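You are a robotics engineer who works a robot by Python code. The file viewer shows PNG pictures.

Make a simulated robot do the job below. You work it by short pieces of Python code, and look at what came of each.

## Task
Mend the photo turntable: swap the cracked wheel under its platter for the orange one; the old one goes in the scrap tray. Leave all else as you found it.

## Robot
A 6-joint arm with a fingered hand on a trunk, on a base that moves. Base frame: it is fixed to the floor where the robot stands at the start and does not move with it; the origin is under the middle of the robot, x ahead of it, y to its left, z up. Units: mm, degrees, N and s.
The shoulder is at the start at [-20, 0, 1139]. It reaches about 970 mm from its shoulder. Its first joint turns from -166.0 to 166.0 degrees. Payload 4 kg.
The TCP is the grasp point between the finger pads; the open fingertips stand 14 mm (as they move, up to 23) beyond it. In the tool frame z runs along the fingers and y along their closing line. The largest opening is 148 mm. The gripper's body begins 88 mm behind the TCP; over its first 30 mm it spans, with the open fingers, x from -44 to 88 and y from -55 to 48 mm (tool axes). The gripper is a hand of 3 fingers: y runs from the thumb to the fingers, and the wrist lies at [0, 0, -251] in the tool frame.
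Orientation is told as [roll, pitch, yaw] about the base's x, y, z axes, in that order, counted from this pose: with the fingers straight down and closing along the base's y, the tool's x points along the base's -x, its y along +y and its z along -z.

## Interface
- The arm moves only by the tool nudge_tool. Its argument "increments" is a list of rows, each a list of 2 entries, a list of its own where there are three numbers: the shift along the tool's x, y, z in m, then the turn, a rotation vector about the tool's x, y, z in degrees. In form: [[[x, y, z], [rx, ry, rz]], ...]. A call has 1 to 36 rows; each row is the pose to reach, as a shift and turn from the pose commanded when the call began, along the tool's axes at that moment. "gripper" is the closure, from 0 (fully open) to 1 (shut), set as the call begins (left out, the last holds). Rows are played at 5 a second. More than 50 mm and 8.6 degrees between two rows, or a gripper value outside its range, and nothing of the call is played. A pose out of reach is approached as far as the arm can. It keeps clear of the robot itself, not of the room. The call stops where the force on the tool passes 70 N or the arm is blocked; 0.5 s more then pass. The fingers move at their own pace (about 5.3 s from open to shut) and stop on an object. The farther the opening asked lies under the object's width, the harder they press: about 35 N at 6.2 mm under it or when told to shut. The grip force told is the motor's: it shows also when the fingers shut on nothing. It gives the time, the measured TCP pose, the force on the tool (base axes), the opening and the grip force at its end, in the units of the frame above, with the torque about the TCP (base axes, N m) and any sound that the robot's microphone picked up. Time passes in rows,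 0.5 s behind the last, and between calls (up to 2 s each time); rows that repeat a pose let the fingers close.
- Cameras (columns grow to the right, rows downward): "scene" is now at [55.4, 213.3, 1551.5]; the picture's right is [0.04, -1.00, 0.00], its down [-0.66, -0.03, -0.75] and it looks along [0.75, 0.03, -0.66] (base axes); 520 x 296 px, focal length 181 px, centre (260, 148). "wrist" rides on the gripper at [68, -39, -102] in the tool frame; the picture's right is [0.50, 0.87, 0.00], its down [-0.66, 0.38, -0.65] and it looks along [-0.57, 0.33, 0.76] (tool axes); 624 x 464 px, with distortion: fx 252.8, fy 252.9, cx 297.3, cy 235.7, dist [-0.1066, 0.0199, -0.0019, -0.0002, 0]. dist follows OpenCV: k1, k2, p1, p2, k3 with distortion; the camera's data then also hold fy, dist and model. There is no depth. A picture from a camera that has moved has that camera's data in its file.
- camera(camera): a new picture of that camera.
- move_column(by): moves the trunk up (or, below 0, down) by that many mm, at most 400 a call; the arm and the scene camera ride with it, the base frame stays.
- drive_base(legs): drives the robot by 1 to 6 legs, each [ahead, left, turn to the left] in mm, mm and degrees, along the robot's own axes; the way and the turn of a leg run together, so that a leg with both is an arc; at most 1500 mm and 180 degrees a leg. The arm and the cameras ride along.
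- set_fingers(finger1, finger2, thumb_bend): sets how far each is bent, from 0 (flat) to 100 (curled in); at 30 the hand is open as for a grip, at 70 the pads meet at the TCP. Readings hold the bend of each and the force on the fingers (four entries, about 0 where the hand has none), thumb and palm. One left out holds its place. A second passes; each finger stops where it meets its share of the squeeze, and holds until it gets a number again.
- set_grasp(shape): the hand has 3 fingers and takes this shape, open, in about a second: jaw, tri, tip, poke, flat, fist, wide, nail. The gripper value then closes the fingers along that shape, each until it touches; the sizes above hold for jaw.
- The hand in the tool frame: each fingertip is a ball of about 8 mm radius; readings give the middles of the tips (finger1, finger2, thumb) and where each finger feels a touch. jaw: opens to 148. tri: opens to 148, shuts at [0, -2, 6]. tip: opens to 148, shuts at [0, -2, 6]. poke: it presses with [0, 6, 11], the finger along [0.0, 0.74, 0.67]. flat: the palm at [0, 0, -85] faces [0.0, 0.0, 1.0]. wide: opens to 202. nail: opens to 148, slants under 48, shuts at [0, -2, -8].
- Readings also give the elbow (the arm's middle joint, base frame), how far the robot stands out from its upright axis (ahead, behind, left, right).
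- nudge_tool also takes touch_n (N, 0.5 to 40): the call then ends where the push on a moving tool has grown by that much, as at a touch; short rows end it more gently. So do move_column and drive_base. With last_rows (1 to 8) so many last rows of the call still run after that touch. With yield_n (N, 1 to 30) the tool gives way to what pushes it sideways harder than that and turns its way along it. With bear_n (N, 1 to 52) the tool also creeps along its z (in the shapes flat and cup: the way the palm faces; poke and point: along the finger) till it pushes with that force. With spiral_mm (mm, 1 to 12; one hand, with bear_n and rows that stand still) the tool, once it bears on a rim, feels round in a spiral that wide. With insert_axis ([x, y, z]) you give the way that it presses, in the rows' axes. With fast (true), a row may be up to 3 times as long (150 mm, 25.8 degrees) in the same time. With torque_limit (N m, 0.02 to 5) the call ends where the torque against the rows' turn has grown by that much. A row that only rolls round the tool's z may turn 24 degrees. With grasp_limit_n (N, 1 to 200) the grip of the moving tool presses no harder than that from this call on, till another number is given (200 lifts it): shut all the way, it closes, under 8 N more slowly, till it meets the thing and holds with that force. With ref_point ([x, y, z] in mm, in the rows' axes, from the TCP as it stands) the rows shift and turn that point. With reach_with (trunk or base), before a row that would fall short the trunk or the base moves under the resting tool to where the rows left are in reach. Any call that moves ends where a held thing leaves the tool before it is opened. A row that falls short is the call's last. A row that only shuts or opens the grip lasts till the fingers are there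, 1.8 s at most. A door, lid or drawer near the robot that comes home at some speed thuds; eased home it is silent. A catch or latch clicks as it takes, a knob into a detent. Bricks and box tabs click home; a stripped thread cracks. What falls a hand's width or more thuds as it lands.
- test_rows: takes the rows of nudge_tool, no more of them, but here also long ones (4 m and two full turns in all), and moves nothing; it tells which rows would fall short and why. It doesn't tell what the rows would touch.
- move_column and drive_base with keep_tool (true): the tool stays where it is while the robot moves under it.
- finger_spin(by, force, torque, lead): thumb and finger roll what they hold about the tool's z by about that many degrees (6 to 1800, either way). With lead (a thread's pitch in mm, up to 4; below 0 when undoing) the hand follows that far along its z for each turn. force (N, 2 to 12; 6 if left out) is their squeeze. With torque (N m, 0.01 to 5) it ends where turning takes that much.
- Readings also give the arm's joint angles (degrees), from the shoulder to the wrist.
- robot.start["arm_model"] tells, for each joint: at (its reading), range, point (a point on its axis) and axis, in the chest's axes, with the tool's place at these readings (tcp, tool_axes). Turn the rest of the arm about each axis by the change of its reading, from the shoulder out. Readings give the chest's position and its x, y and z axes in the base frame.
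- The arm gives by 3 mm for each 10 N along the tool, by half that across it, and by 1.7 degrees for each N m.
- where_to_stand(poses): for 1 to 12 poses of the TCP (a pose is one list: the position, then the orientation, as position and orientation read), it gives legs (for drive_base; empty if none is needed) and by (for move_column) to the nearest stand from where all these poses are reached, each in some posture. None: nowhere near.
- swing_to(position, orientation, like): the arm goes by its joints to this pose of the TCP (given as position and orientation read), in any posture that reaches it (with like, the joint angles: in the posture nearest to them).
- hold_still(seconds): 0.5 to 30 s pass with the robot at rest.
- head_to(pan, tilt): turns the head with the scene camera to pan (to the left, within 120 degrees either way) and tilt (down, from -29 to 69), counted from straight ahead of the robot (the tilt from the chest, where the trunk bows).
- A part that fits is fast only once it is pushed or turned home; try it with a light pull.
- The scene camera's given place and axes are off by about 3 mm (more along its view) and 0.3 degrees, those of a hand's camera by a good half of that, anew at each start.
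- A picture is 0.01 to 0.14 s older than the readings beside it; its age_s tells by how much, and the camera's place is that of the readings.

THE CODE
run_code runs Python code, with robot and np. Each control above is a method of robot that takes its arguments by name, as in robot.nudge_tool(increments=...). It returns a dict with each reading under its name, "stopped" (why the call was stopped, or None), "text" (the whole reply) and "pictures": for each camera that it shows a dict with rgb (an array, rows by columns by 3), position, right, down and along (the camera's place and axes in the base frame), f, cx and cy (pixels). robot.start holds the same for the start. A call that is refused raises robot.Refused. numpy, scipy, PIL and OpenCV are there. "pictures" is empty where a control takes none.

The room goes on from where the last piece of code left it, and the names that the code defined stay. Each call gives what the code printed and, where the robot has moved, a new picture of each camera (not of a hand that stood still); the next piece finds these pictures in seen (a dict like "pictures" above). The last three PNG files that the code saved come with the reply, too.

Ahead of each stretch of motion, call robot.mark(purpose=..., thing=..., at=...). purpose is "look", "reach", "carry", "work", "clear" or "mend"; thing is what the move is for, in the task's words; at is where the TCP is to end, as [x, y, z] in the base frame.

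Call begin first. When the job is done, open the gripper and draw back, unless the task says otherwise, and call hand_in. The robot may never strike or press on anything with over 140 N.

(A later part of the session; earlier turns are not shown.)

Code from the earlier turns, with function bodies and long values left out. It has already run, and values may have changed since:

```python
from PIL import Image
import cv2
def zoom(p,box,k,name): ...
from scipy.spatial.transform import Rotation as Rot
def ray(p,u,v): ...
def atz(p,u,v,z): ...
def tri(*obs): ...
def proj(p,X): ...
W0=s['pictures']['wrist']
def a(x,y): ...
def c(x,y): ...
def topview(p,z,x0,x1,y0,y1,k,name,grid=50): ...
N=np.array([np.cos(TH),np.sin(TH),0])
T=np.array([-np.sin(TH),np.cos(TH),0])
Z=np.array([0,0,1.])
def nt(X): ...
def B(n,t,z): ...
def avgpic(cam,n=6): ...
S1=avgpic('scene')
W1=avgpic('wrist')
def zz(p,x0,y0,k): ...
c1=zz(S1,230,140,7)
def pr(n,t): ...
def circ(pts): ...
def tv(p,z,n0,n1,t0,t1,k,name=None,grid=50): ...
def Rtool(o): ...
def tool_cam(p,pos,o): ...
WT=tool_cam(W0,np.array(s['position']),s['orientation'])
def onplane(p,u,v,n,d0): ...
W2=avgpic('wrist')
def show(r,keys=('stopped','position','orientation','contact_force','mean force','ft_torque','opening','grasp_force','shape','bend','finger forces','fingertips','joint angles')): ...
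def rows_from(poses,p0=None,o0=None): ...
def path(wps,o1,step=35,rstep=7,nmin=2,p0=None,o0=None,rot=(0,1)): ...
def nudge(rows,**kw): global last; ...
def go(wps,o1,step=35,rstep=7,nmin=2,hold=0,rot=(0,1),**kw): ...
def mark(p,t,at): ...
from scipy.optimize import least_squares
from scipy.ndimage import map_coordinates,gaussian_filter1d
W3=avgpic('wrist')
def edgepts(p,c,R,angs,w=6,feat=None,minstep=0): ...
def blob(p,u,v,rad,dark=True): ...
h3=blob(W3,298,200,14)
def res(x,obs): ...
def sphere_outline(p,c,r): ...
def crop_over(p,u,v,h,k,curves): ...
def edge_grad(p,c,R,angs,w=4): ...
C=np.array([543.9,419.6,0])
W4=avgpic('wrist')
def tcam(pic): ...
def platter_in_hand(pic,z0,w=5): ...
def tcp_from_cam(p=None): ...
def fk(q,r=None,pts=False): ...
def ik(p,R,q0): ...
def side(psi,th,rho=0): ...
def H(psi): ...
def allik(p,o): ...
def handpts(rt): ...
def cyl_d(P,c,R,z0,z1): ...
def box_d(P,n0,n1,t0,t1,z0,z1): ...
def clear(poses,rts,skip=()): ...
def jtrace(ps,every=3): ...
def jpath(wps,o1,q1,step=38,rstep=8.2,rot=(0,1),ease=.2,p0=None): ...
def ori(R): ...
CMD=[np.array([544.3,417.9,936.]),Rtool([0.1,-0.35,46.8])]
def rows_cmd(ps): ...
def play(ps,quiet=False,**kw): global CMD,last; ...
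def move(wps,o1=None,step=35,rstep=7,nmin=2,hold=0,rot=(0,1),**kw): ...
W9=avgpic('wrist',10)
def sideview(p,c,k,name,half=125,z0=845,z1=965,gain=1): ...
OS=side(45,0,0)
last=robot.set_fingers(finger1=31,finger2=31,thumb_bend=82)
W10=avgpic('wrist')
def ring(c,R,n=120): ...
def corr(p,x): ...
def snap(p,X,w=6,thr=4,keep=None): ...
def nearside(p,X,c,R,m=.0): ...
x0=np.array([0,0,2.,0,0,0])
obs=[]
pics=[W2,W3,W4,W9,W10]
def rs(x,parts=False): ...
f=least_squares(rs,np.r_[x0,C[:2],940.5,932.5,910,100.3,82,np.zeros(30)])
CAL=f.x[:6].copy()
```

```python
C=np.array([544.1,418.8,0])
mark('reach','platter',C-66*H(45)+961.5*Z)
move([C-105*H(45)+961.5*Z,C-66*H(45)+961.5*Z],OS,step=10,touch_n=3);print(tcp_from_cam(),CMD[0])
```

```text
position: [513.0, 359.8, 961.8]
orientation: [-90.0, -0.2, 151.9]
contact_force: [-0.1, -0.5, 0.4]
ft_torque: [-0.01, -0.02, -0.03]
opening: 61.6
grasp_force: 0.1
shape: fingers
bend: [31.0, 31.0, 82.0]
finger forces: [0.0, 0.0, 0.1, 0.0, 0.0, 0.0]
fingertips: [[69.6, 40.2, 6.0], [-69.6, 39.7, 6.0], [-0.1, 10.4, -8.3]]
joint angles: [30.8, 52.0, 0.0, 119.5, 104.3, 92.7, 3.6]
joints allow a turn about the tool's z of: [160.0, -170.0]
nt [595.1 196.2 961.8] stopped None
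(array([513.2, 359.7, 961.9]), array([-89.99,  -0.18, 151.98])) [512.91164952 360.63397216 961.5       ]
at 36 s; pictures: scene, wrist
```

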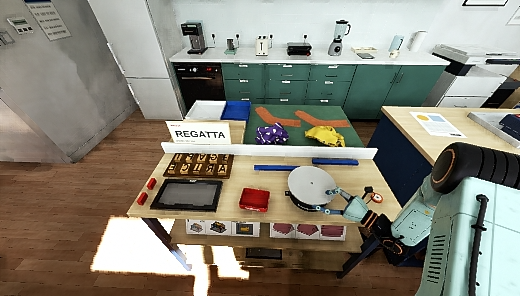

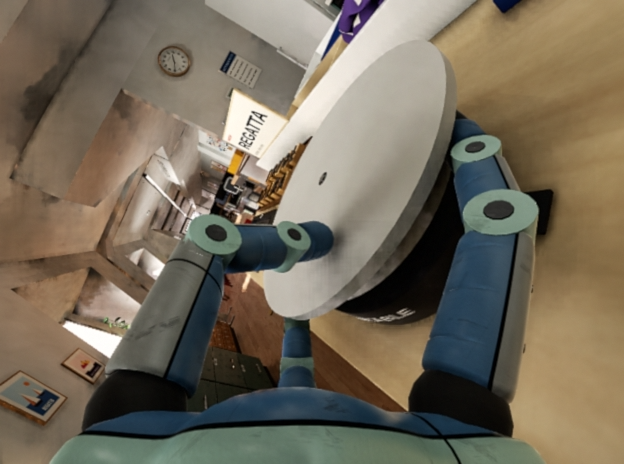

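```python
def tc(pic):return corr(tcam(pic),CAL)
def pring(x,R,dy=0,n=160):
    Rm=Rot.from_rotvec(np.radians([-x[3],0,x[4]])).as_matrix();an=np.linspace(0,2*np.pi,n,endpoint=False)
    return np.array(x[:3])+np.c_[R*np.cos(an),np.full(n,dy),R*np.sin(an)]@Rm.T
def platter_side(pic,x0,name=None,ws=(7,5,3)):
    q=tc(pic);x=np.array(x0,float)
    g=cv2.GaussianBlur(pic['rgb'].astype(float).mean(2),(0,0),1.5);u,v=proj(q,x[:3])[0].astype(int)
    sub=g[v-14:v+15,u-12:u+15];j=np.unravel_index(sub.argmin(),sub.shape);hb=np.array(blob(q,u-12+j[1],v-14+j[0],9)[1:])
    for w in ws:
        e=snap(q,pring(x,100.8),w,thr=3)
        def rs(y):return np.r_[((proj(q,pring(y,100.8)[e[:,0].astype(int)])-e[:,1:3])*e[:,3:5]).sum(1),np.tile(proj(q,y[:3])[0]-hb,8)]
        f=least_squares(rs,x,loss='soft_l1',f_scale=.4);x=f.x
    if name:Image.fromarray(crop_over(q,360,180,155,4,[proj(q,pring(x,100.8)),proj(q,pring(x,5.5,n=12))])).save(name)
    print('platter in tool xyz, droop, roll',x.round(2),len(e),np.median(np.abs(f.fun)).round(2));return x
W11=avgpic('wrist');X0=platter_side(W11,[0,20.5,67,0,0]);p_,o_=tcp_from_cam(W11);print('world',p_+Rtool(o_)@X0[:3])
move([C-65*H(45)+966*Z],OS,step=2,quiet=True)
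print(last['finger forces'])
last=robot.set_fingers(thumb_bend=90);show(last)
W12=avgpic('wrist');X1=platter_side(W12,X0+[0,4.5,-1,0,0],'a.png');p_,o_=tcp_from_cam(W12);print('world',p_+Rtool(o_)@X1[:3])
```

```text
platter in tool xyz, droop, roll [ 2.900e-01  2.007e+01  6.524e+01  3.000e-02 -1.000e-02] 142 0.1
world [544.04704071 417.17800445 941.81733237]
[0.1, 0.3, 0.1, 0.0, 0.0, 0.0]
position: [514.6, 361.1, 966.9]
orientation: [-89.9, -0.1, 151.9]
contact_force: [0.4, 1.0, -1.0]
mean force: [-0.12, -0.21, 0.25]
ft_torque: [-0.02, 0.0, -0.01]
opening: 60.8
grasp_force: 3.8
shape: fingers
bend: [31.0, 31.0, 96.0]
finger forces: [2.0, 2.3, 0.1, 0.1, 3.8, 0.0]
fingertips: [[68.9, 41.4, 5.6], [-69.6, 39.7, 6.3], [-0.3, 20.5, -15.2]]
touch: [[67.8, 34.2, -6.7], [-68.0, 32.0, -4.7], [-0.4, 25.4, -13.3]]
joint angles: [30.7, 51.3, 0.0, 119.8, 104.4, 92.5, 4.0]
nt [597.  197.  966.9] stopped None
platter in tool xyz, droop, roll [ 0.49 24.02 64.52 -0.4   0.47] 139 0.1
world [543.63011913 418.95007482 941.17265359]
at 38 s; pictures: scene, wrist, a.png
```

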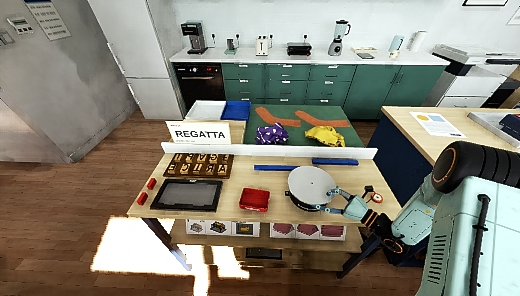

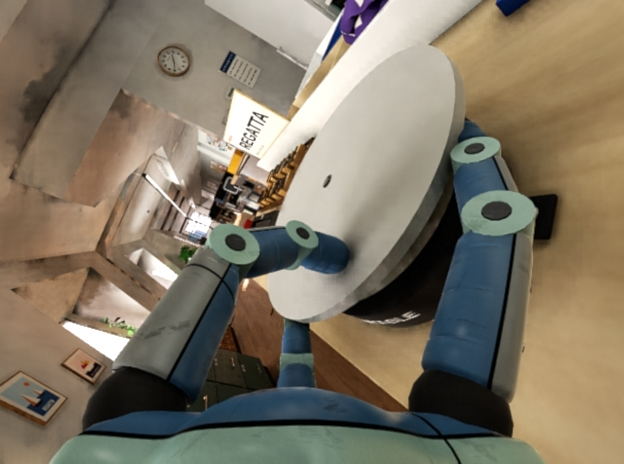

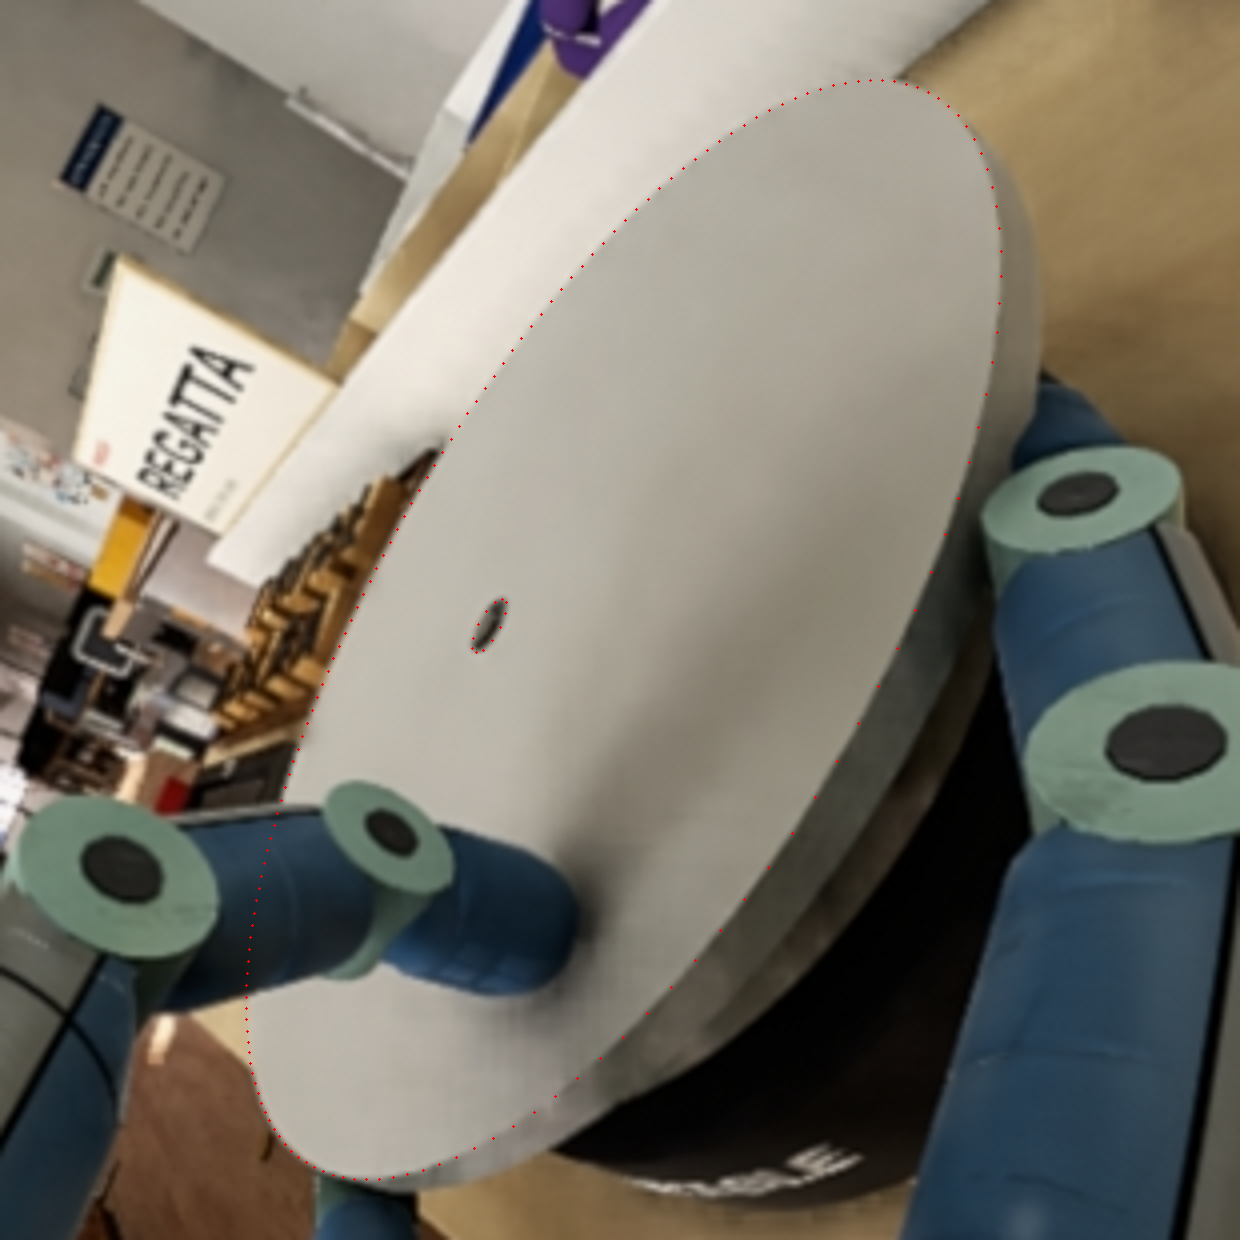

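```python
last=robot.set_fingers(thumb_bend=100);show(last)
def look(x,name=None):
    pic=avgpic('wrist',4);X=platter_side(pic,x,name);p_,o_=tcp_from_cam(pic);w=p_+Rtool(o_)@X[:3]
    nrm=Rtool(o_)@Rot.from_rotvec(np.radians([-X[3],0,X[4]])).apply([0,-1,0])
    print('tcp',p_,o_,'platter',w.round(1),nt(w),'normal lean n,t',np.degrees([nrm@N,nrm@T]).round(2));return X
X1=look(X1)
```

```text
position: [513.6, 360.3, 966.3]
orientation: [-89.9, -0.3, 152.0]
contact_force: [-0.6, 0.1, -1.5]
mean force: [0.58, 1.41, 4.79]
ft_torque: [-0.1, 0.04, 0.01]
opening: 62.7
grasp_force: 14.5
shape: fingers
bend: [30.0, 29.0, 95.0]
finger forces: [7.7, 7.8, 0.1, 0.1, 14.1, 0.1]
fingertips: [[70.3, 40.9, 6.0], [-72.3, 39.5, 7.1], [0.0, 19.9, -18.8]]
touch: [[68.7, 34.3, -7.7], [-68.3, 33.3, -4.3], [-0.2, 27.4, -13.6]]
joint angles: [30.8, 51.2, 0.0, 119.8, 104.4, 92.4, 4.1]
nt [595.8 196.5 966.3] stopped None
platter in tool xyz, droop, roll [ 0.47 23.5  64.82 -1.83  0.4 ] 139 0.11
tcp [512.7 360.2 967. ] [-89.77  -0.31 152.08] platter [543.3 417.2 943.2] [640.7 242.4 943.2] normal lean n,t [-0.62 -1.64]
at 40 s; pictures: scene, wrist
```

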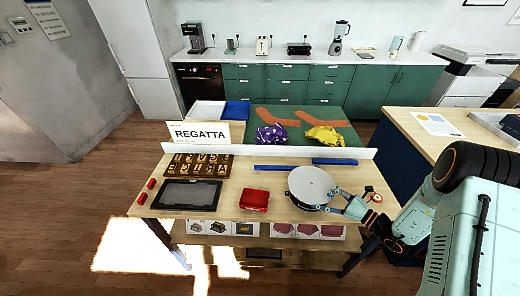

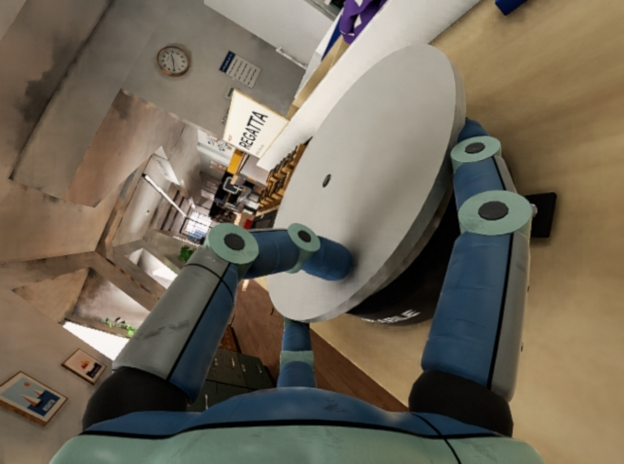

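```python
def pose_for(X,center,psi):
    Rp=Rot.from_rotvec(np.radians([-X[3],0,X[4]])).as_matrix();R=Rtool(side(psi,0,0))@Rp.T
    return np.array(center)-R@X[:3],ori(R)
CS=np.array([543.7,418.2,0])
p1,o1=pose_for(X1,CS+955*Z,45)
mark('carry','platter',p1)
move([p1],o1,step=4,touch_n=8);X2=look(X1)
```

```text
position: [514.1, 361.5, 978.9]
orientation: [-88.1, 0.5, 151.6]
contact_force: [-0.3, -1.3, -4.7]
ft_torque: [-0.17, 0.12, -0.05]
opening: 65.0
grasp_force: 20.6
shape: fingers
bend: [27.0, 27.0, 98.0]
finger forces: [11.0, 10.9, 0.0, 0.1, 18.6, 0.1]
fingertips: [[71.6, 45.2, 6.0], [-71.8, 44.5, 4.4], [-0.5, 24.6, -22.7]]
touch: [[67.4, 38.1, -6.0], [-68.6, 38.6, -5.5], [0.5, 30.2, -17.6]]
joint angles: [30.7, 48.2, 0.0, 121.6, 104.8, 90.5, 4.6]
joints allow a turn about the tool's z of: [160.0, -170.0]
stopped in row 5: the force on the tool changed by as much as was asked; the commanded pose now lies on the row's line, as far along as the tool got
nt [596.6 197.5 978.9] stopped stopped in row 5: the force on the tool changed by as much as was asked; the commanded pose now lies on the row's line, as far along as the tool got
CMD reset [513.8 361.2 977.1] [-88.21   0.56 151.45]
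platter in tool xyz, droop, roll [-0.75 30.47 65.48  0.5   0.24] 142 0.46
tcp [513.8 361.2 977.1] [-88.21   0.56 151.45] platter [544.2 418.1 944.6] [641.8 242.9 944.6] normal lean n,t [1.4  1.84]
at 41 s; pictures: scene, wrist
```

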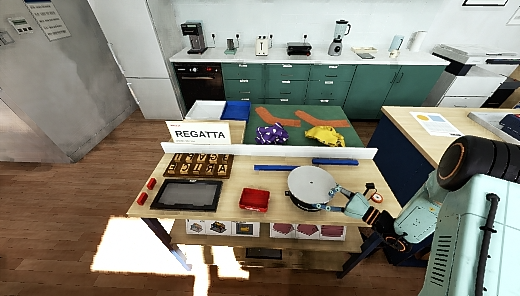

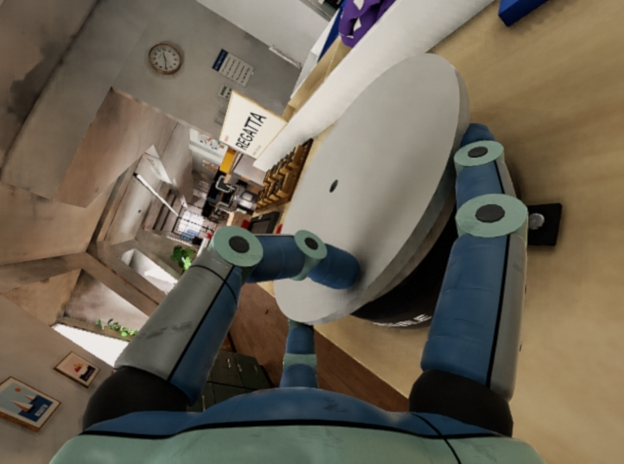

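```python
X2=look(X2,'a.png')
p1,o1=pose_for(X2,CS+945.5*Z,45)
move([p1],o1,step=4,hold=3);X3=look(X2)
```

```text
platter in tool xyz, droop, roll [-0.75 30.54 65.46  0.53  0.21] 141 0.42
tcp [513.8 361.2 977.1] [-88.21   0.56 151.45] platter [544.2 418.  944.5] [641.8 242.9 944.5] normal lean n,t [1.4  1.88]
position: [512.8, 359.5, 977.1]
orientation: [-90.2, 0.1, 152.1]
contact_force: [0.5, -3.1, -2.4]
mean force: [-0.22, -2.81, -2.74]
ft_torque: [-0.33, 0.05, -0.13]
opening: 64.4
grasp_force: 27.1
shape: fingers
bend: [29.0, 30.0, 95.0]
finger forces: [13.8, 14.6, 0.1, 0.1, 26.3, 0.0]
fingertips: [[72.2, 40.9, 7.0], [-70.9, 40.4, 6.3], [-0.2, 20.7, -20.9]]
touch: [[68.1, 35.6, -6.2], [-68.6, 35.0, -3.8], [0.1, 28.3, -15.9]]
joint angles: [31.1, 49.9, 0.0, 120.6, 104.1, 92.7, 4.3]
joints allow a turn about the tool's z of: [160.0, -170.0]
nt [594.8 195.9 977.1] stopped None
platter in tool xyz, droop, roll [-0.52 24.34 66.19 -1.58  0.18] 142 0.12
tcp [512.5 359.8 977.1] [-9.0250e+01  6.0000e-02  1.5192e+02] platter [543.3 418.5 953. ] [641.1 243.6 953. ] normal lean n,t [-1.2  -1.38]
at 43 s; pictures: scene, wrist, a.png
```

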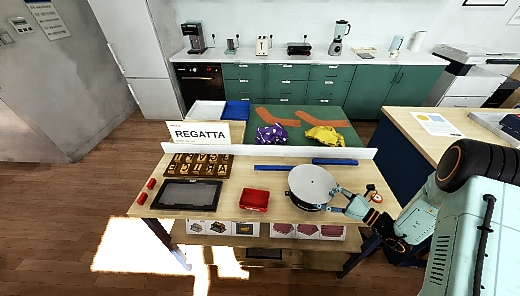

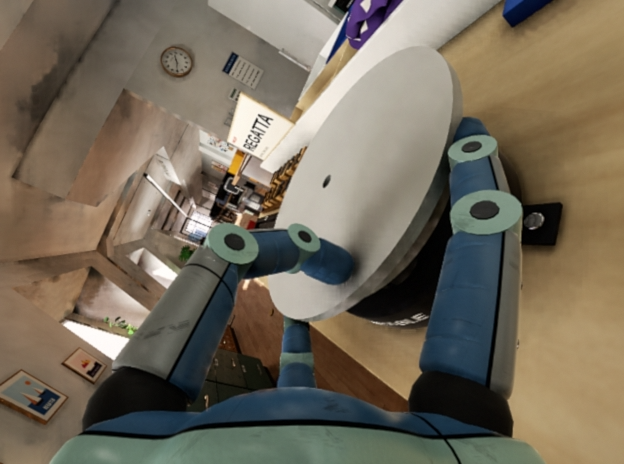

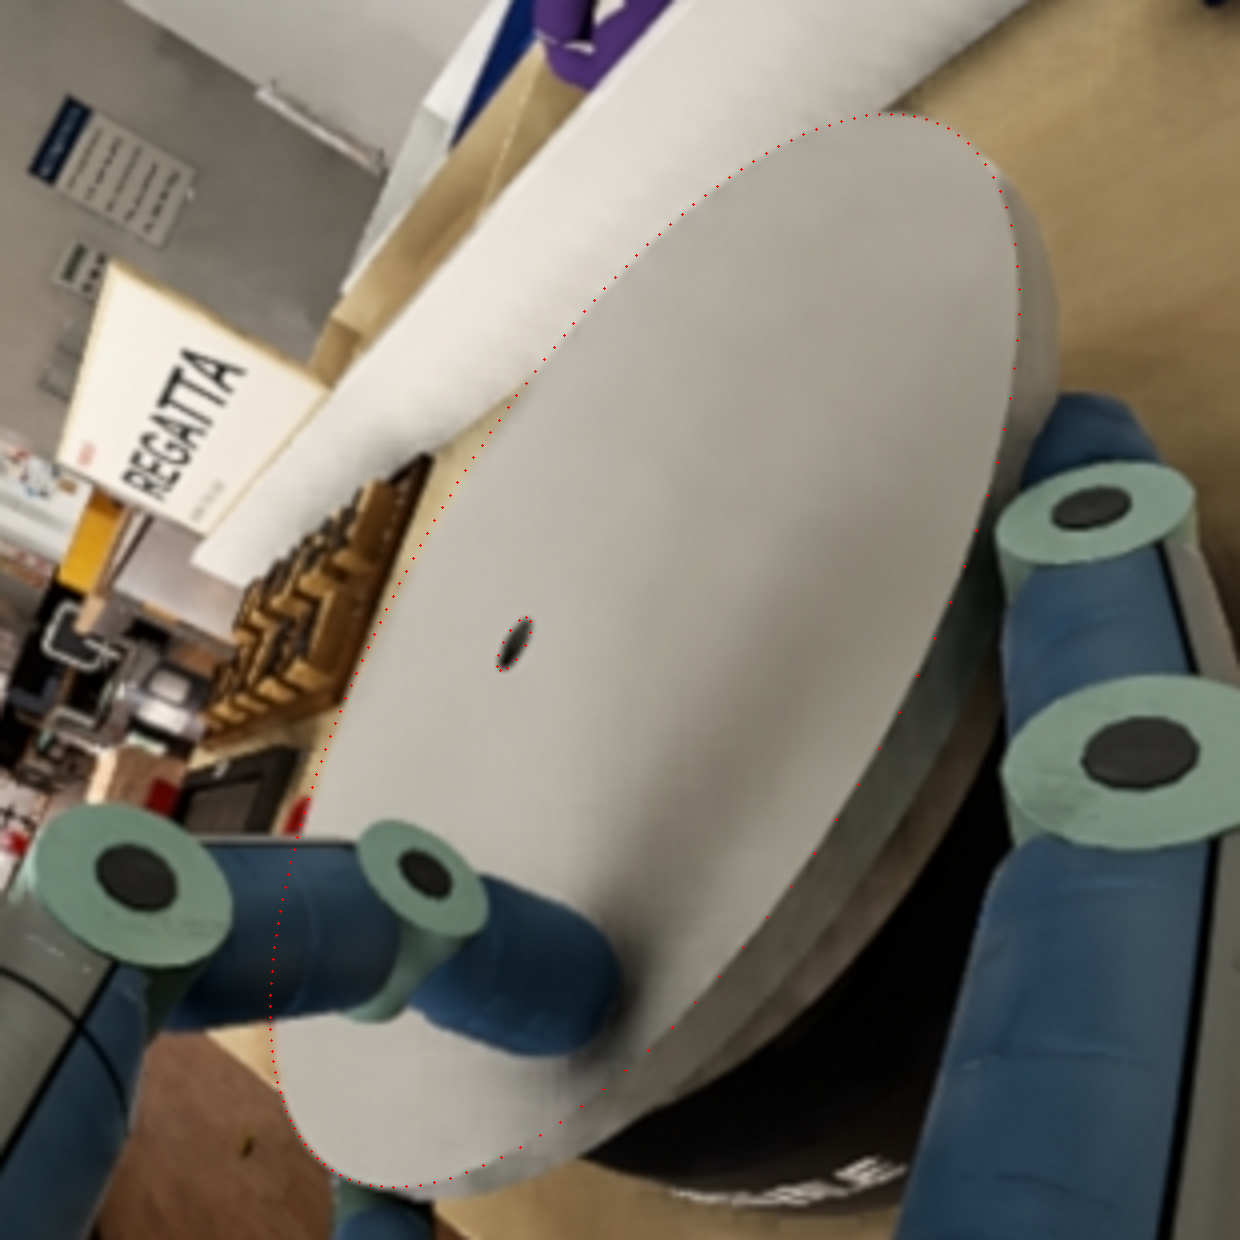

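```python
p1=CMD[0]+[0,-.7,35]
mark('carry','platter',p1)
move([CMD[0]+[0,-.7,8],p1],step=5,touch_n=9,hold=2);X4=look(X3)
```

```text
position: [512.9, 357.7, 1012.1]
orientation: [-90.8, -0.1, 152.1]
contact_force: [0.7, -0.1, 0.4]
ft_torque: [0.02, 0.03, -0.02]
opening: 65.9
grasp_force: 0.0
shape: fingers
bend: [30.0, 29.0, 100.0]
finger forces: [0.1, 0.0, 0.0, 0.1, 0.0, 0.1]
fingertips: [[70.9, 43.5, 4.3], [-71.4, 44.0, 3.1], [0.2, 30.8, -34.4]]
joint angles: [31.5, 44.7, 0.0, 122.6, 103.8, 92.6, 7.5]
joints allow a turn about the tool's z of: [160.0, -180.0]
stopped in row 11: the held thing left the tool; the commanded pose is now the measured one
nt [ 594.4  194.2 1012.1] stopped stopped in row 11: the held thing left the tool; the commanded pose is now the measured one
CMD reset [ 512.4  357.9 1011.8] [-9.0710e+01  3.0000e-02  1.5223e+02]
platter in tool xyz, droop, roll [-7.62 23.9  63.01 -2.4   1.05] 78 1.36
tcp [ 512.4  357.9 1011.8] [-9.0720e+01  3.0000e-02  1.5223e+02] platter [535.2 417.5 988.7] [633.  245.  988.7] normal lean n,t [-1.46 -2.94]
at 46 s; pictures: scene, wrist
```

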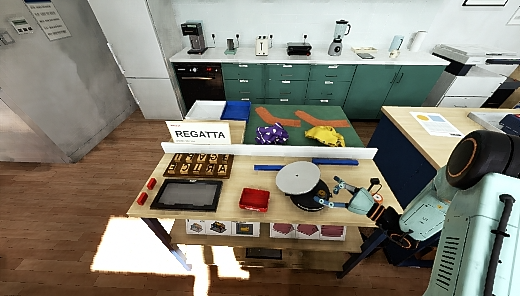

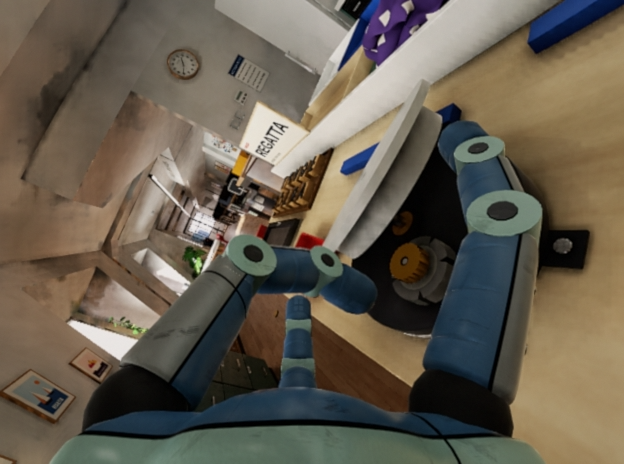

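```python
W13=avgpic('wrist',10);S13=avgpic('scene',10)
p=dict(W13);p['rgb']=(255*(W13['rgb']/255.)**(1/1.5)).astype(np.uint8)
zoom(p,(290,60,520,350),5,'a.png');zoom(S13,(240,145,360,225),12,'b.png');zoom(p,(370,195,470,320),10,'c.png')
print(last['text'])
```

```text
clock: 45.5
position: [512.9, 357.7, 1012.1]
orientation: [-90.8, -0.1, 152.1]
contact_force: [0.7, -0.1, 0.4]
ft_torque: [0.02, 0.03, -0.02]
opening: 65.9
grasp_force: 0.0
shape: fingers
bend: [30.0, 29.0, 100.0]
finger forces: [0.1, 0.0, 0.0, 0.1, 0.0, 0.1]
fingertips: [[70.9, 43.5, 4.3], [-71.4, 44.0, 3.1], [0.2, 30.8, -34.4]]
joint angles: [31.5, 44.7, 0.0, 122.6, 103.8, 92.6, 7.5]
elbow: [325.6, 178.8, 1349.3]
joints allow a turn about the tool's z of: [160.0, -180.0]
trunk travel left (down, up): [-287.0, 30.0]
robot x, y, heading: [36.1, 245.5, 16.8]
stands out: [554.0, 268.0, 331.0, 268.0]
chest position: [-11.0, 233.6, 1142.5]
chest axes: [[0.9504, 0.2878, -0.118], [-0.2899, 0.9571, 0.0], [0.1129, 0.0342, 0.993]]
head pan, tilt: [2.3, 41.3]
stopped in row 11: the held thing left the tool; the commanded pose is now the measured one
at 46 s; pictures: a.png, b.png, c.png
```

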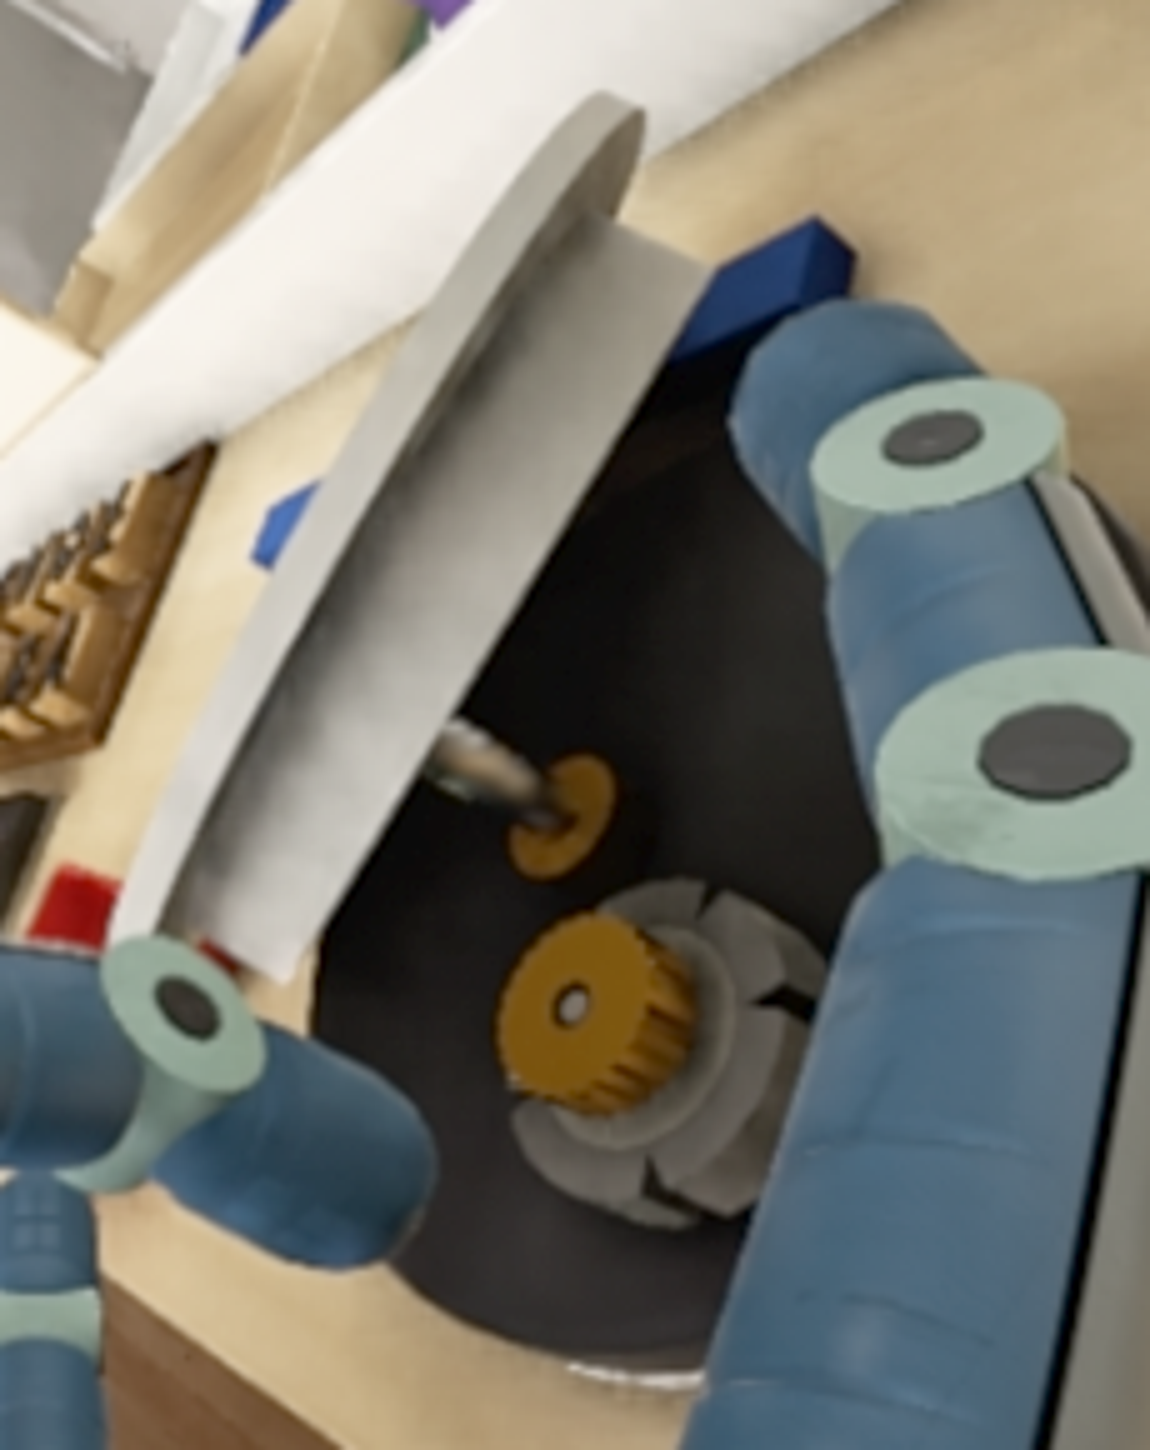

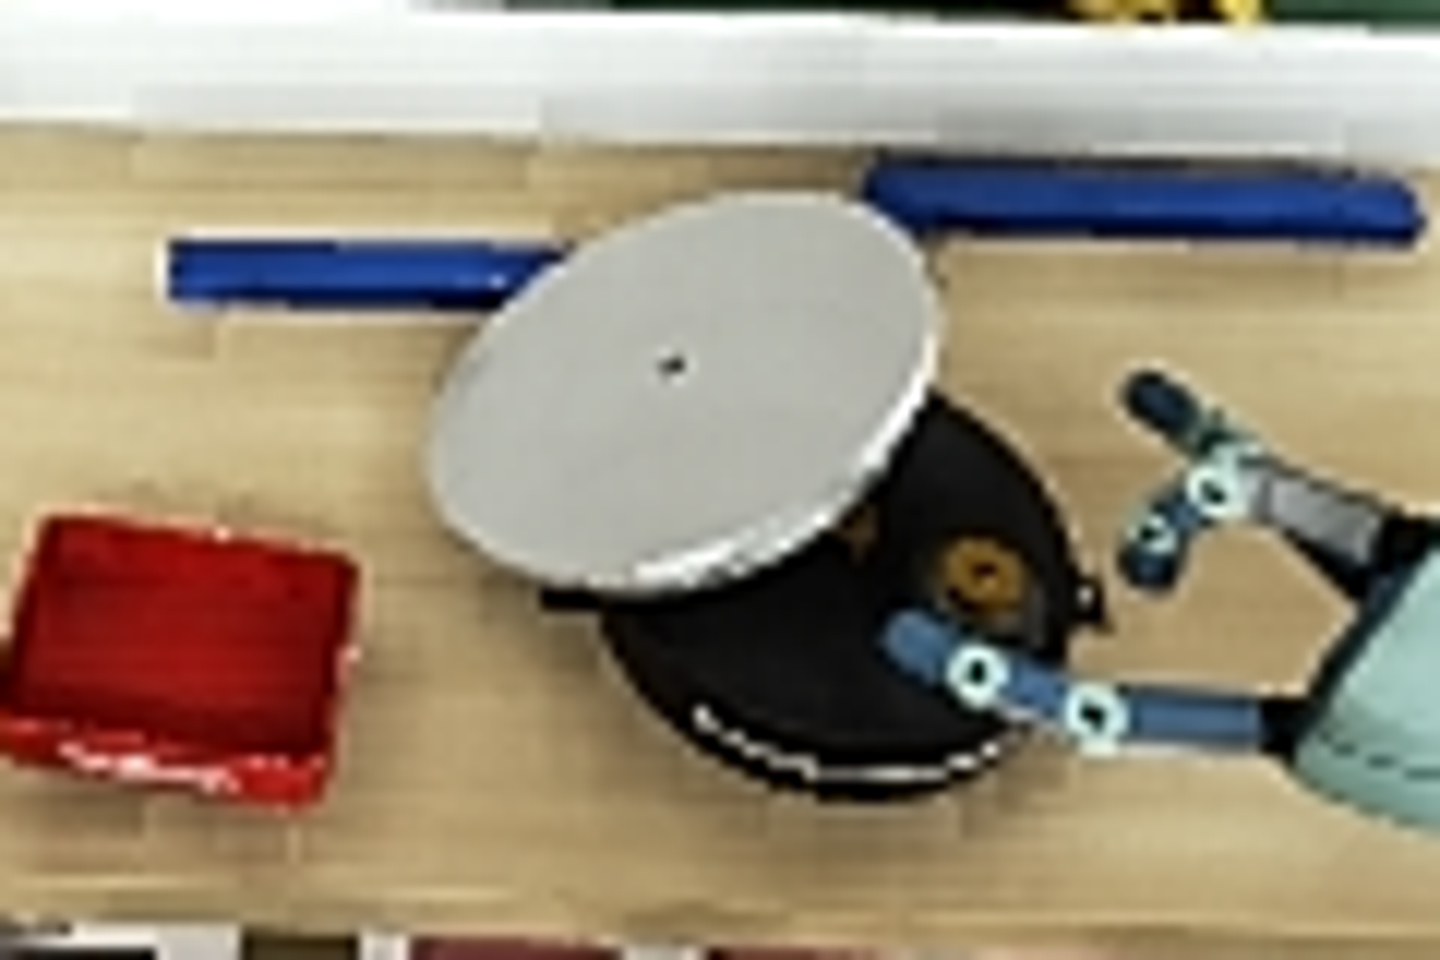

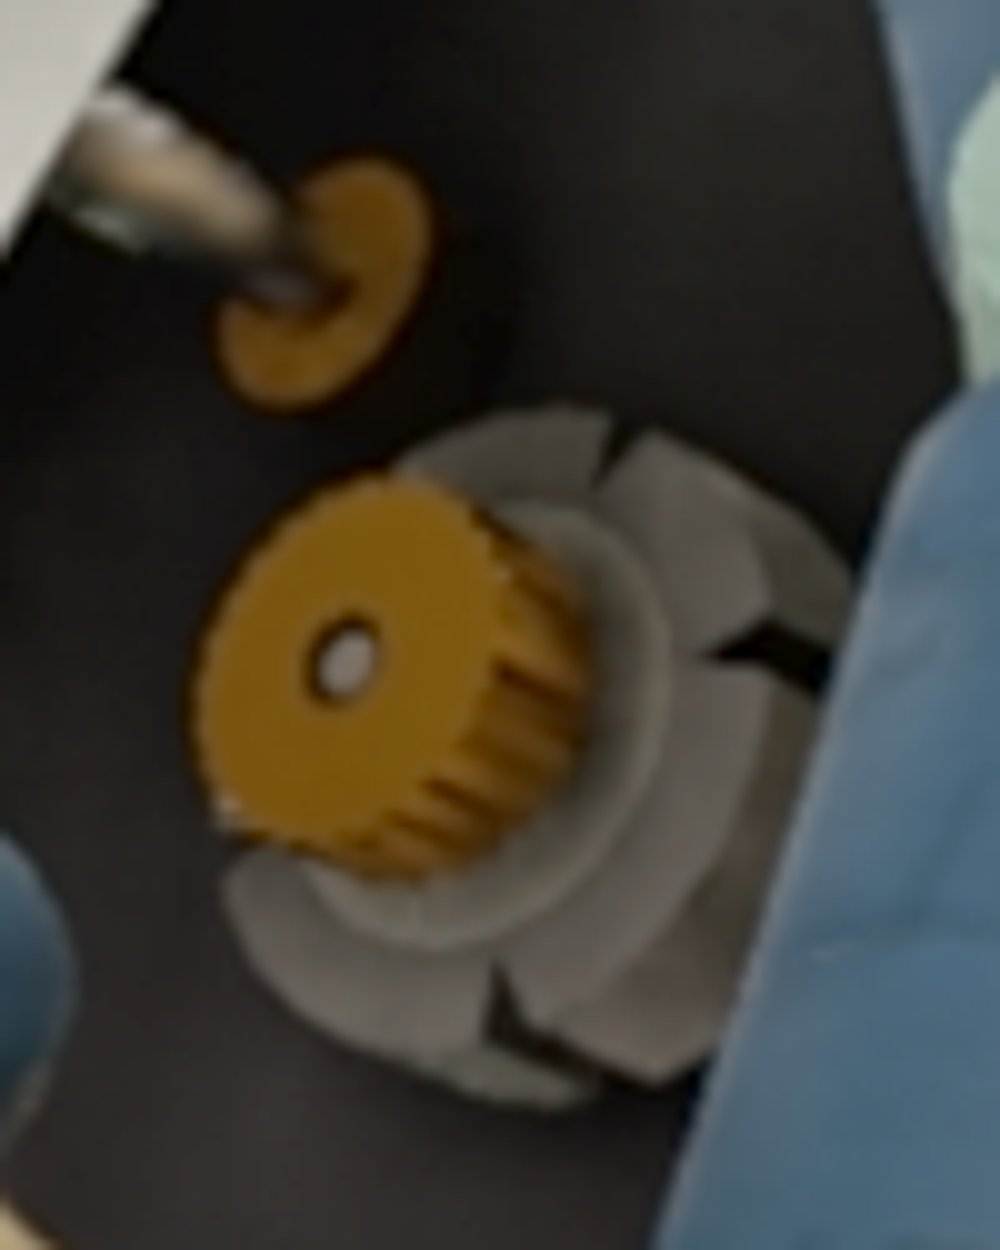

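```python
def wc(p):return corr(p,CAL)
Wc=wc(W13);wa=zz(Wc,290,60,5);wn=zz(Wc,370,195,10);sb=zz(S13,240,145,12)
# scene camera offset from the hub seen earlier
print('scene resid',proj(S1,CS+941.5*Z)[0]-np.array(c1(569,300)[1:]))
def sc(p):
    q=dict(p);d=proj(S1,CS+941.5*Z)[0]-np.array(c1(569,300)[1:]);q['cx']=p['cx']-d[0];q['cy']=p['cy']-d[1];return q
Sc=sc(S13);sb=zz(Sc,240,145,12)
pr('nut',tri(wn(346,660),sb(985,572)))
o,d=ray(*wn(322,285));t=((CS-o)[:2]@d[:2])/(d[:2]@d[:2]);print('boss top',o+t*d)
d9=CS-W9['position'];d9[2]=0;d9/=np.linalg.norm(d9);Pp=np.array([543.9,419.6,900])+np.cross(d9,Z)*(653/6-125);uvp=proj(W9,Pp)[0]
o2,d2=ray(wc(W9),*uvp);o,d=ray(*wn(346,660));tt=np.linalg.solve(np.c_[d[:2],-d2[:2]],(o2-o)[:2]);print('nut by side view',o+tt[0]*d,nt(o+tt[0]*d))
def wring(x,R,dz,n=120):
    Rm=Rot.from_rotvec(np.radians(x[3])*T-np.radians(x[4])*N).as_matrix();return np.array(x[:3])+(ring([0,0,dz],R,n))@Rm.T
ob=[(Sc,100.8,0,[sb(*q)[1:] for q in [(430,450),(470,370),(560,275),(680,208),(790,190),(890,222),(460,530),(540,580)]]),
(Wc,100.8,0,[wa(*q)[1:] for q in [(600,92),(530,160),(440,290),(340,450),(250,610),(170,780),(115,910)]]),
(Wc,83.3,-31,[wa(*q)[1:] for q in [(715,270),(620,430),(520,590),(430,740),(340,900),(292,975)]])]
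def rs(x):
    out=[]
    for p,R,dz,pts in ob:
        uv=proj(p,wring(x,R,dz,3000));out+=[np.linalg.norm(uv-q,axis=1).min() for q in pts]
    return np.r_[out,2*(proj(Sc,x[:3])[0]-sb(672,365)[1:])]
f=least_squares(rs,[*(CS+65*H(40)+925*Z),20,15],diff_step=1e-4);XP=f.x;print(XP,nt(XP[:3]),np.abs(f.fun).round(1))
Image.fromarray(crop_over(Wc,400,190,130,4,[proj(Wc,wring(XP,R,dz)) for R,dz in[(100.8,0),(100.8,-8),(83.3,-31)]])).save('a.png')
for R,dz in[(100.8,0),(100.8,-8),(83.3,-31)]:
    w=wring(XP,R,dz);print(nt(w[w[:,2].argmax()]),nt(w[w[:,2].argmin()]))
```

```text
scene resid [0.72816683 0.98931112]
nut [517.9 370.3 929.2] [602.8 204.8 929.2] [0.2, 0.2]
boss top [543.37704344 418.23297658 908.64075083]
nut by side view [518.15973732 361.63122845 936.85907341] [600.6 196.4 936.9]
[566.6990316  481.7339497  947.95094248   9.09283755  19.40634437] [681.7 297.4 948. ] [0.1 3.5 3.9 2.3 1.3 1.6 2.2 2.9 3.7 0.1 2.  2.9 2.3 0.9 1.7 5.5 2.5 4.8
 3.9 0.7 3.6 3.1 2.8]
[643.7 211.6 984.8] [719.8 383.2 911.1]
[642.5 209.  977.3] [718.6 380.5 903.7]
[645.5 216.2 949.5] [708.4 358.  888.7]
at 46 s; pictures: a.png
```

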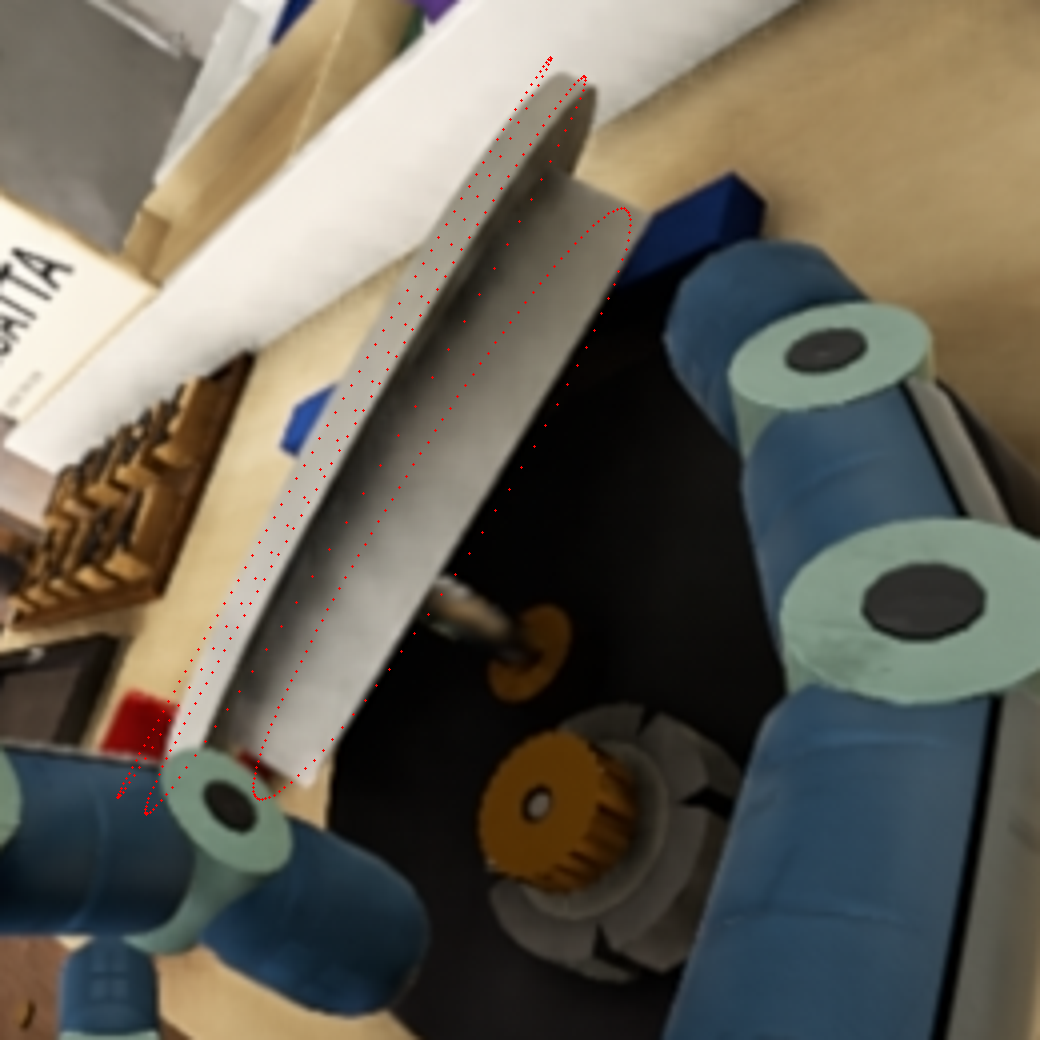

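```python
def rs(x):
    out=[]
    for p,R,dz,pts in ob:
        X=wring(x,R,dz,1500)
        if p is Wc:
            c_=X.mean(0);d=p['position']-c_;X=X[(X-c_)@d/R>R-.25*np.linalg.norm(d)]
        uv=proj(p,X);out+=[np.linalg.norm(uv-q,axis=1).min() for q in pts]
    uv=proj(Wc,wring(x,100.8,0,600));out.append(2*(uv[:,1].min()-wa(600,92)[2]))
    uv=proj(Wc,wring(x,83.3,-31,600));out+=[2*(uv[:,1].min()-wa(715,268)[2]),2*(uv[:,1].max()-wa(290,978)[2])]
    return np.r_[out,2*(proj(Sc,x[:3])[0]-sb(672,365)[1:])]
best=min((least_squares(rs,[*(CS+d*H(48)+z*Z),a_,b_],diff_step=3e-4) for d,z in[(70,940),(85,930)] for a_,b_ in[(14,18),(18,22)]),key=lambda f:f.cost)
XP=best.x;print(XP,nt(XP[:3]),np.abs(best.fun).round(1))
Image.fromarray(crop_over(Wc,400,190,130,4,[proj(Wc,wring(XP,R,dz)) for R,dz in[(100.8,0),(100.8,-8),(83.3,-31)]]+[proj(Wc,ring(CS+898*Z,83))])).save('a.png')
for R,dz in[(100.8,0),(100.8,-8),(83.3,-31)]:
    w=wring(XP,R,dz);print(nt(w[w[:,2].argmax()]),nt(w[w[:,2].argmin()]))
Rm=Rot.from_rotvec(np.radians(XP[3])*T-np.radians(XP[4])*N).as_matrix();v=Rm.T@(CS+941.5*Z-XP[:3]);print('spindle top in platter',np.hypot(*v[:2]),v[2])
w=wring(XP,83.3,-31,360);d=cyl_d(w,CS,83,857,898);i=np.argsort(d)[:6];print(d[i].round(1),[nt(q) for q in w[i]]);print(d[::10].round())
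```

```text
[574.90158554 490.24766885 927.16698538  13.40549782  30.14298535] [692.1 303.2 927.2] [0.7 1.5 1.1 0.4 0.3 0.4 0.5 1.  0.8 0.7 0.1 0.3 0.1 0.4 0.8 1.  0.3 0.
 0.3 1.4 0.2 0.1 1.2 1.4 1.3 0.3]
[657.7 225.9 982.1] [726.5 380.4 872.3]
[655.9 221.9 975.3] [724.7 376.4 865.6]
[656.8 223.9 946.5] [713.6 351.6 855.8]
spindle top in platter 74.34768989631723 -29.021747742889765
[3.5 3.6 3.8 4.  4.3 4.7] [array([609.6, 322.7, 900.4]), array([609.1, 321.6, 901.1]), array([610.1, 323.8, 899.6]), array([608.6, 320.5, 901.9]), array([610.7, 324.9, 898.8]), array([608.2, 319.4, 902.7])]
[48. 50. 52. 52. 52. 50. 49. 46. 43. 40. 36. 32. 26. 21. 14.  7.  6. 14.
 22. 29. 35. 40. 44. 47. 48. 48. 47. 45. 41. 36. 31. 29. 31. 35. 40. 44.]
at 46 s; pictures: a.png
```

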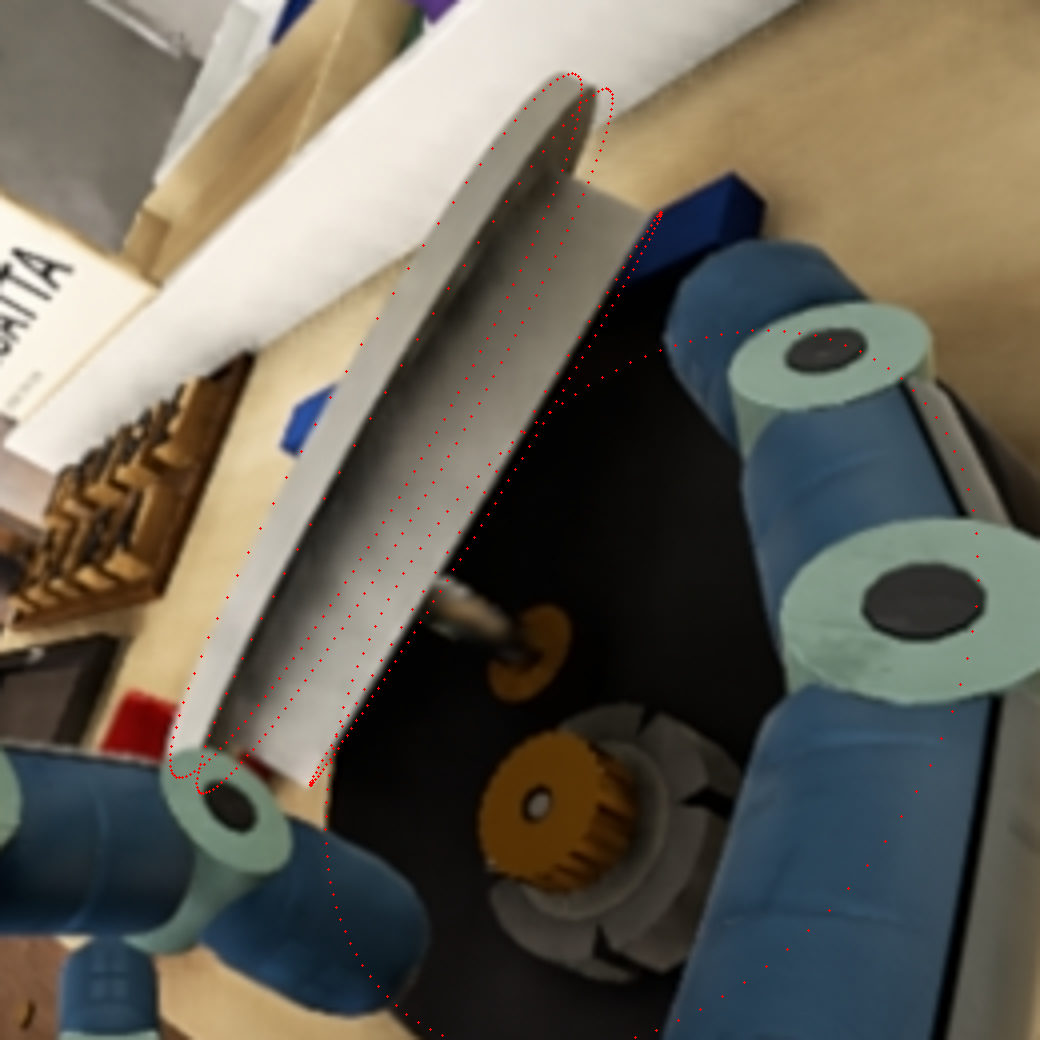

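```python
W1c=wc(W1);a1c=zz(W1c,250,120,6)
pr('lug corner a',tri(a1c(190,216),(Wc,583.5,269)));pr('lug corner b',tri(a1c(138,303),(Wc,589,230.5)));pr('screw',tri(a1c(201,290),(Wc,563,246)))
pr('wheel',tri(zz(W1c,80,40,10)(400,383),zz(wc(W0),300,180,4)(272,349)))
pr('barR foot',tri((wc(W2),247,277),(Wc,535,53)))
tv(wc(W2),857,560,900,-120,220,3,'a.png',20);tv(Wc,857,560,900,20,320,3,'b.png',20);
Rm=Rot.from_rotvec(np.radians(XP[3])*T-np.radians(XP[4])*N).as_matrix()
RG=Rm@Rtool(side(62,0,0));PRE=XP[:3]-RG@np.array([0,20.5,125]);print(nt(PRE),nt(CMD[0]),allik(PRE,ori(RG)))
print(allik(B(663,56,912),side(0,1.5)),allik(B(620,56,912),side(0,1.5)))
```

```text
lug corner a [565.9 317.5 847.9] [633.5 140.4 847.9] [1.3, 1.3]
lug corner b [589.3 324.3 849.1] [657.9 140.1 849.1] [0.4, 0.4]
screw [574.4 329.9 854.8] [645.2 149.8 854.8] [0.7, 0.7]
wheel [619.  131.1 872.4] [630.5 -53.4 872.4] [0.6, 0.6]
barR foot [782.3 446.4 840.1] [877.9 201.2 840.1] [12.0, 12.0]
[ 646.1  221.4 1012.3] [ 594.   194.5 1011.8] [([23, 32, 0, 106, 76, 62, 39], True), ([23, 32, 0, 106, -104, -62, -142], True)]
[([26, 58, 0, 120, -26, -94, -179], False), ([26, 58, 0, 120, 154, 93, 1], True)] [([29, 59, 0, 126, -29, -99, 178], False), ([29, 59, 0, 126, 151, 99, -2], True)]
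at 46 s; pictures: a.png, b.png
```

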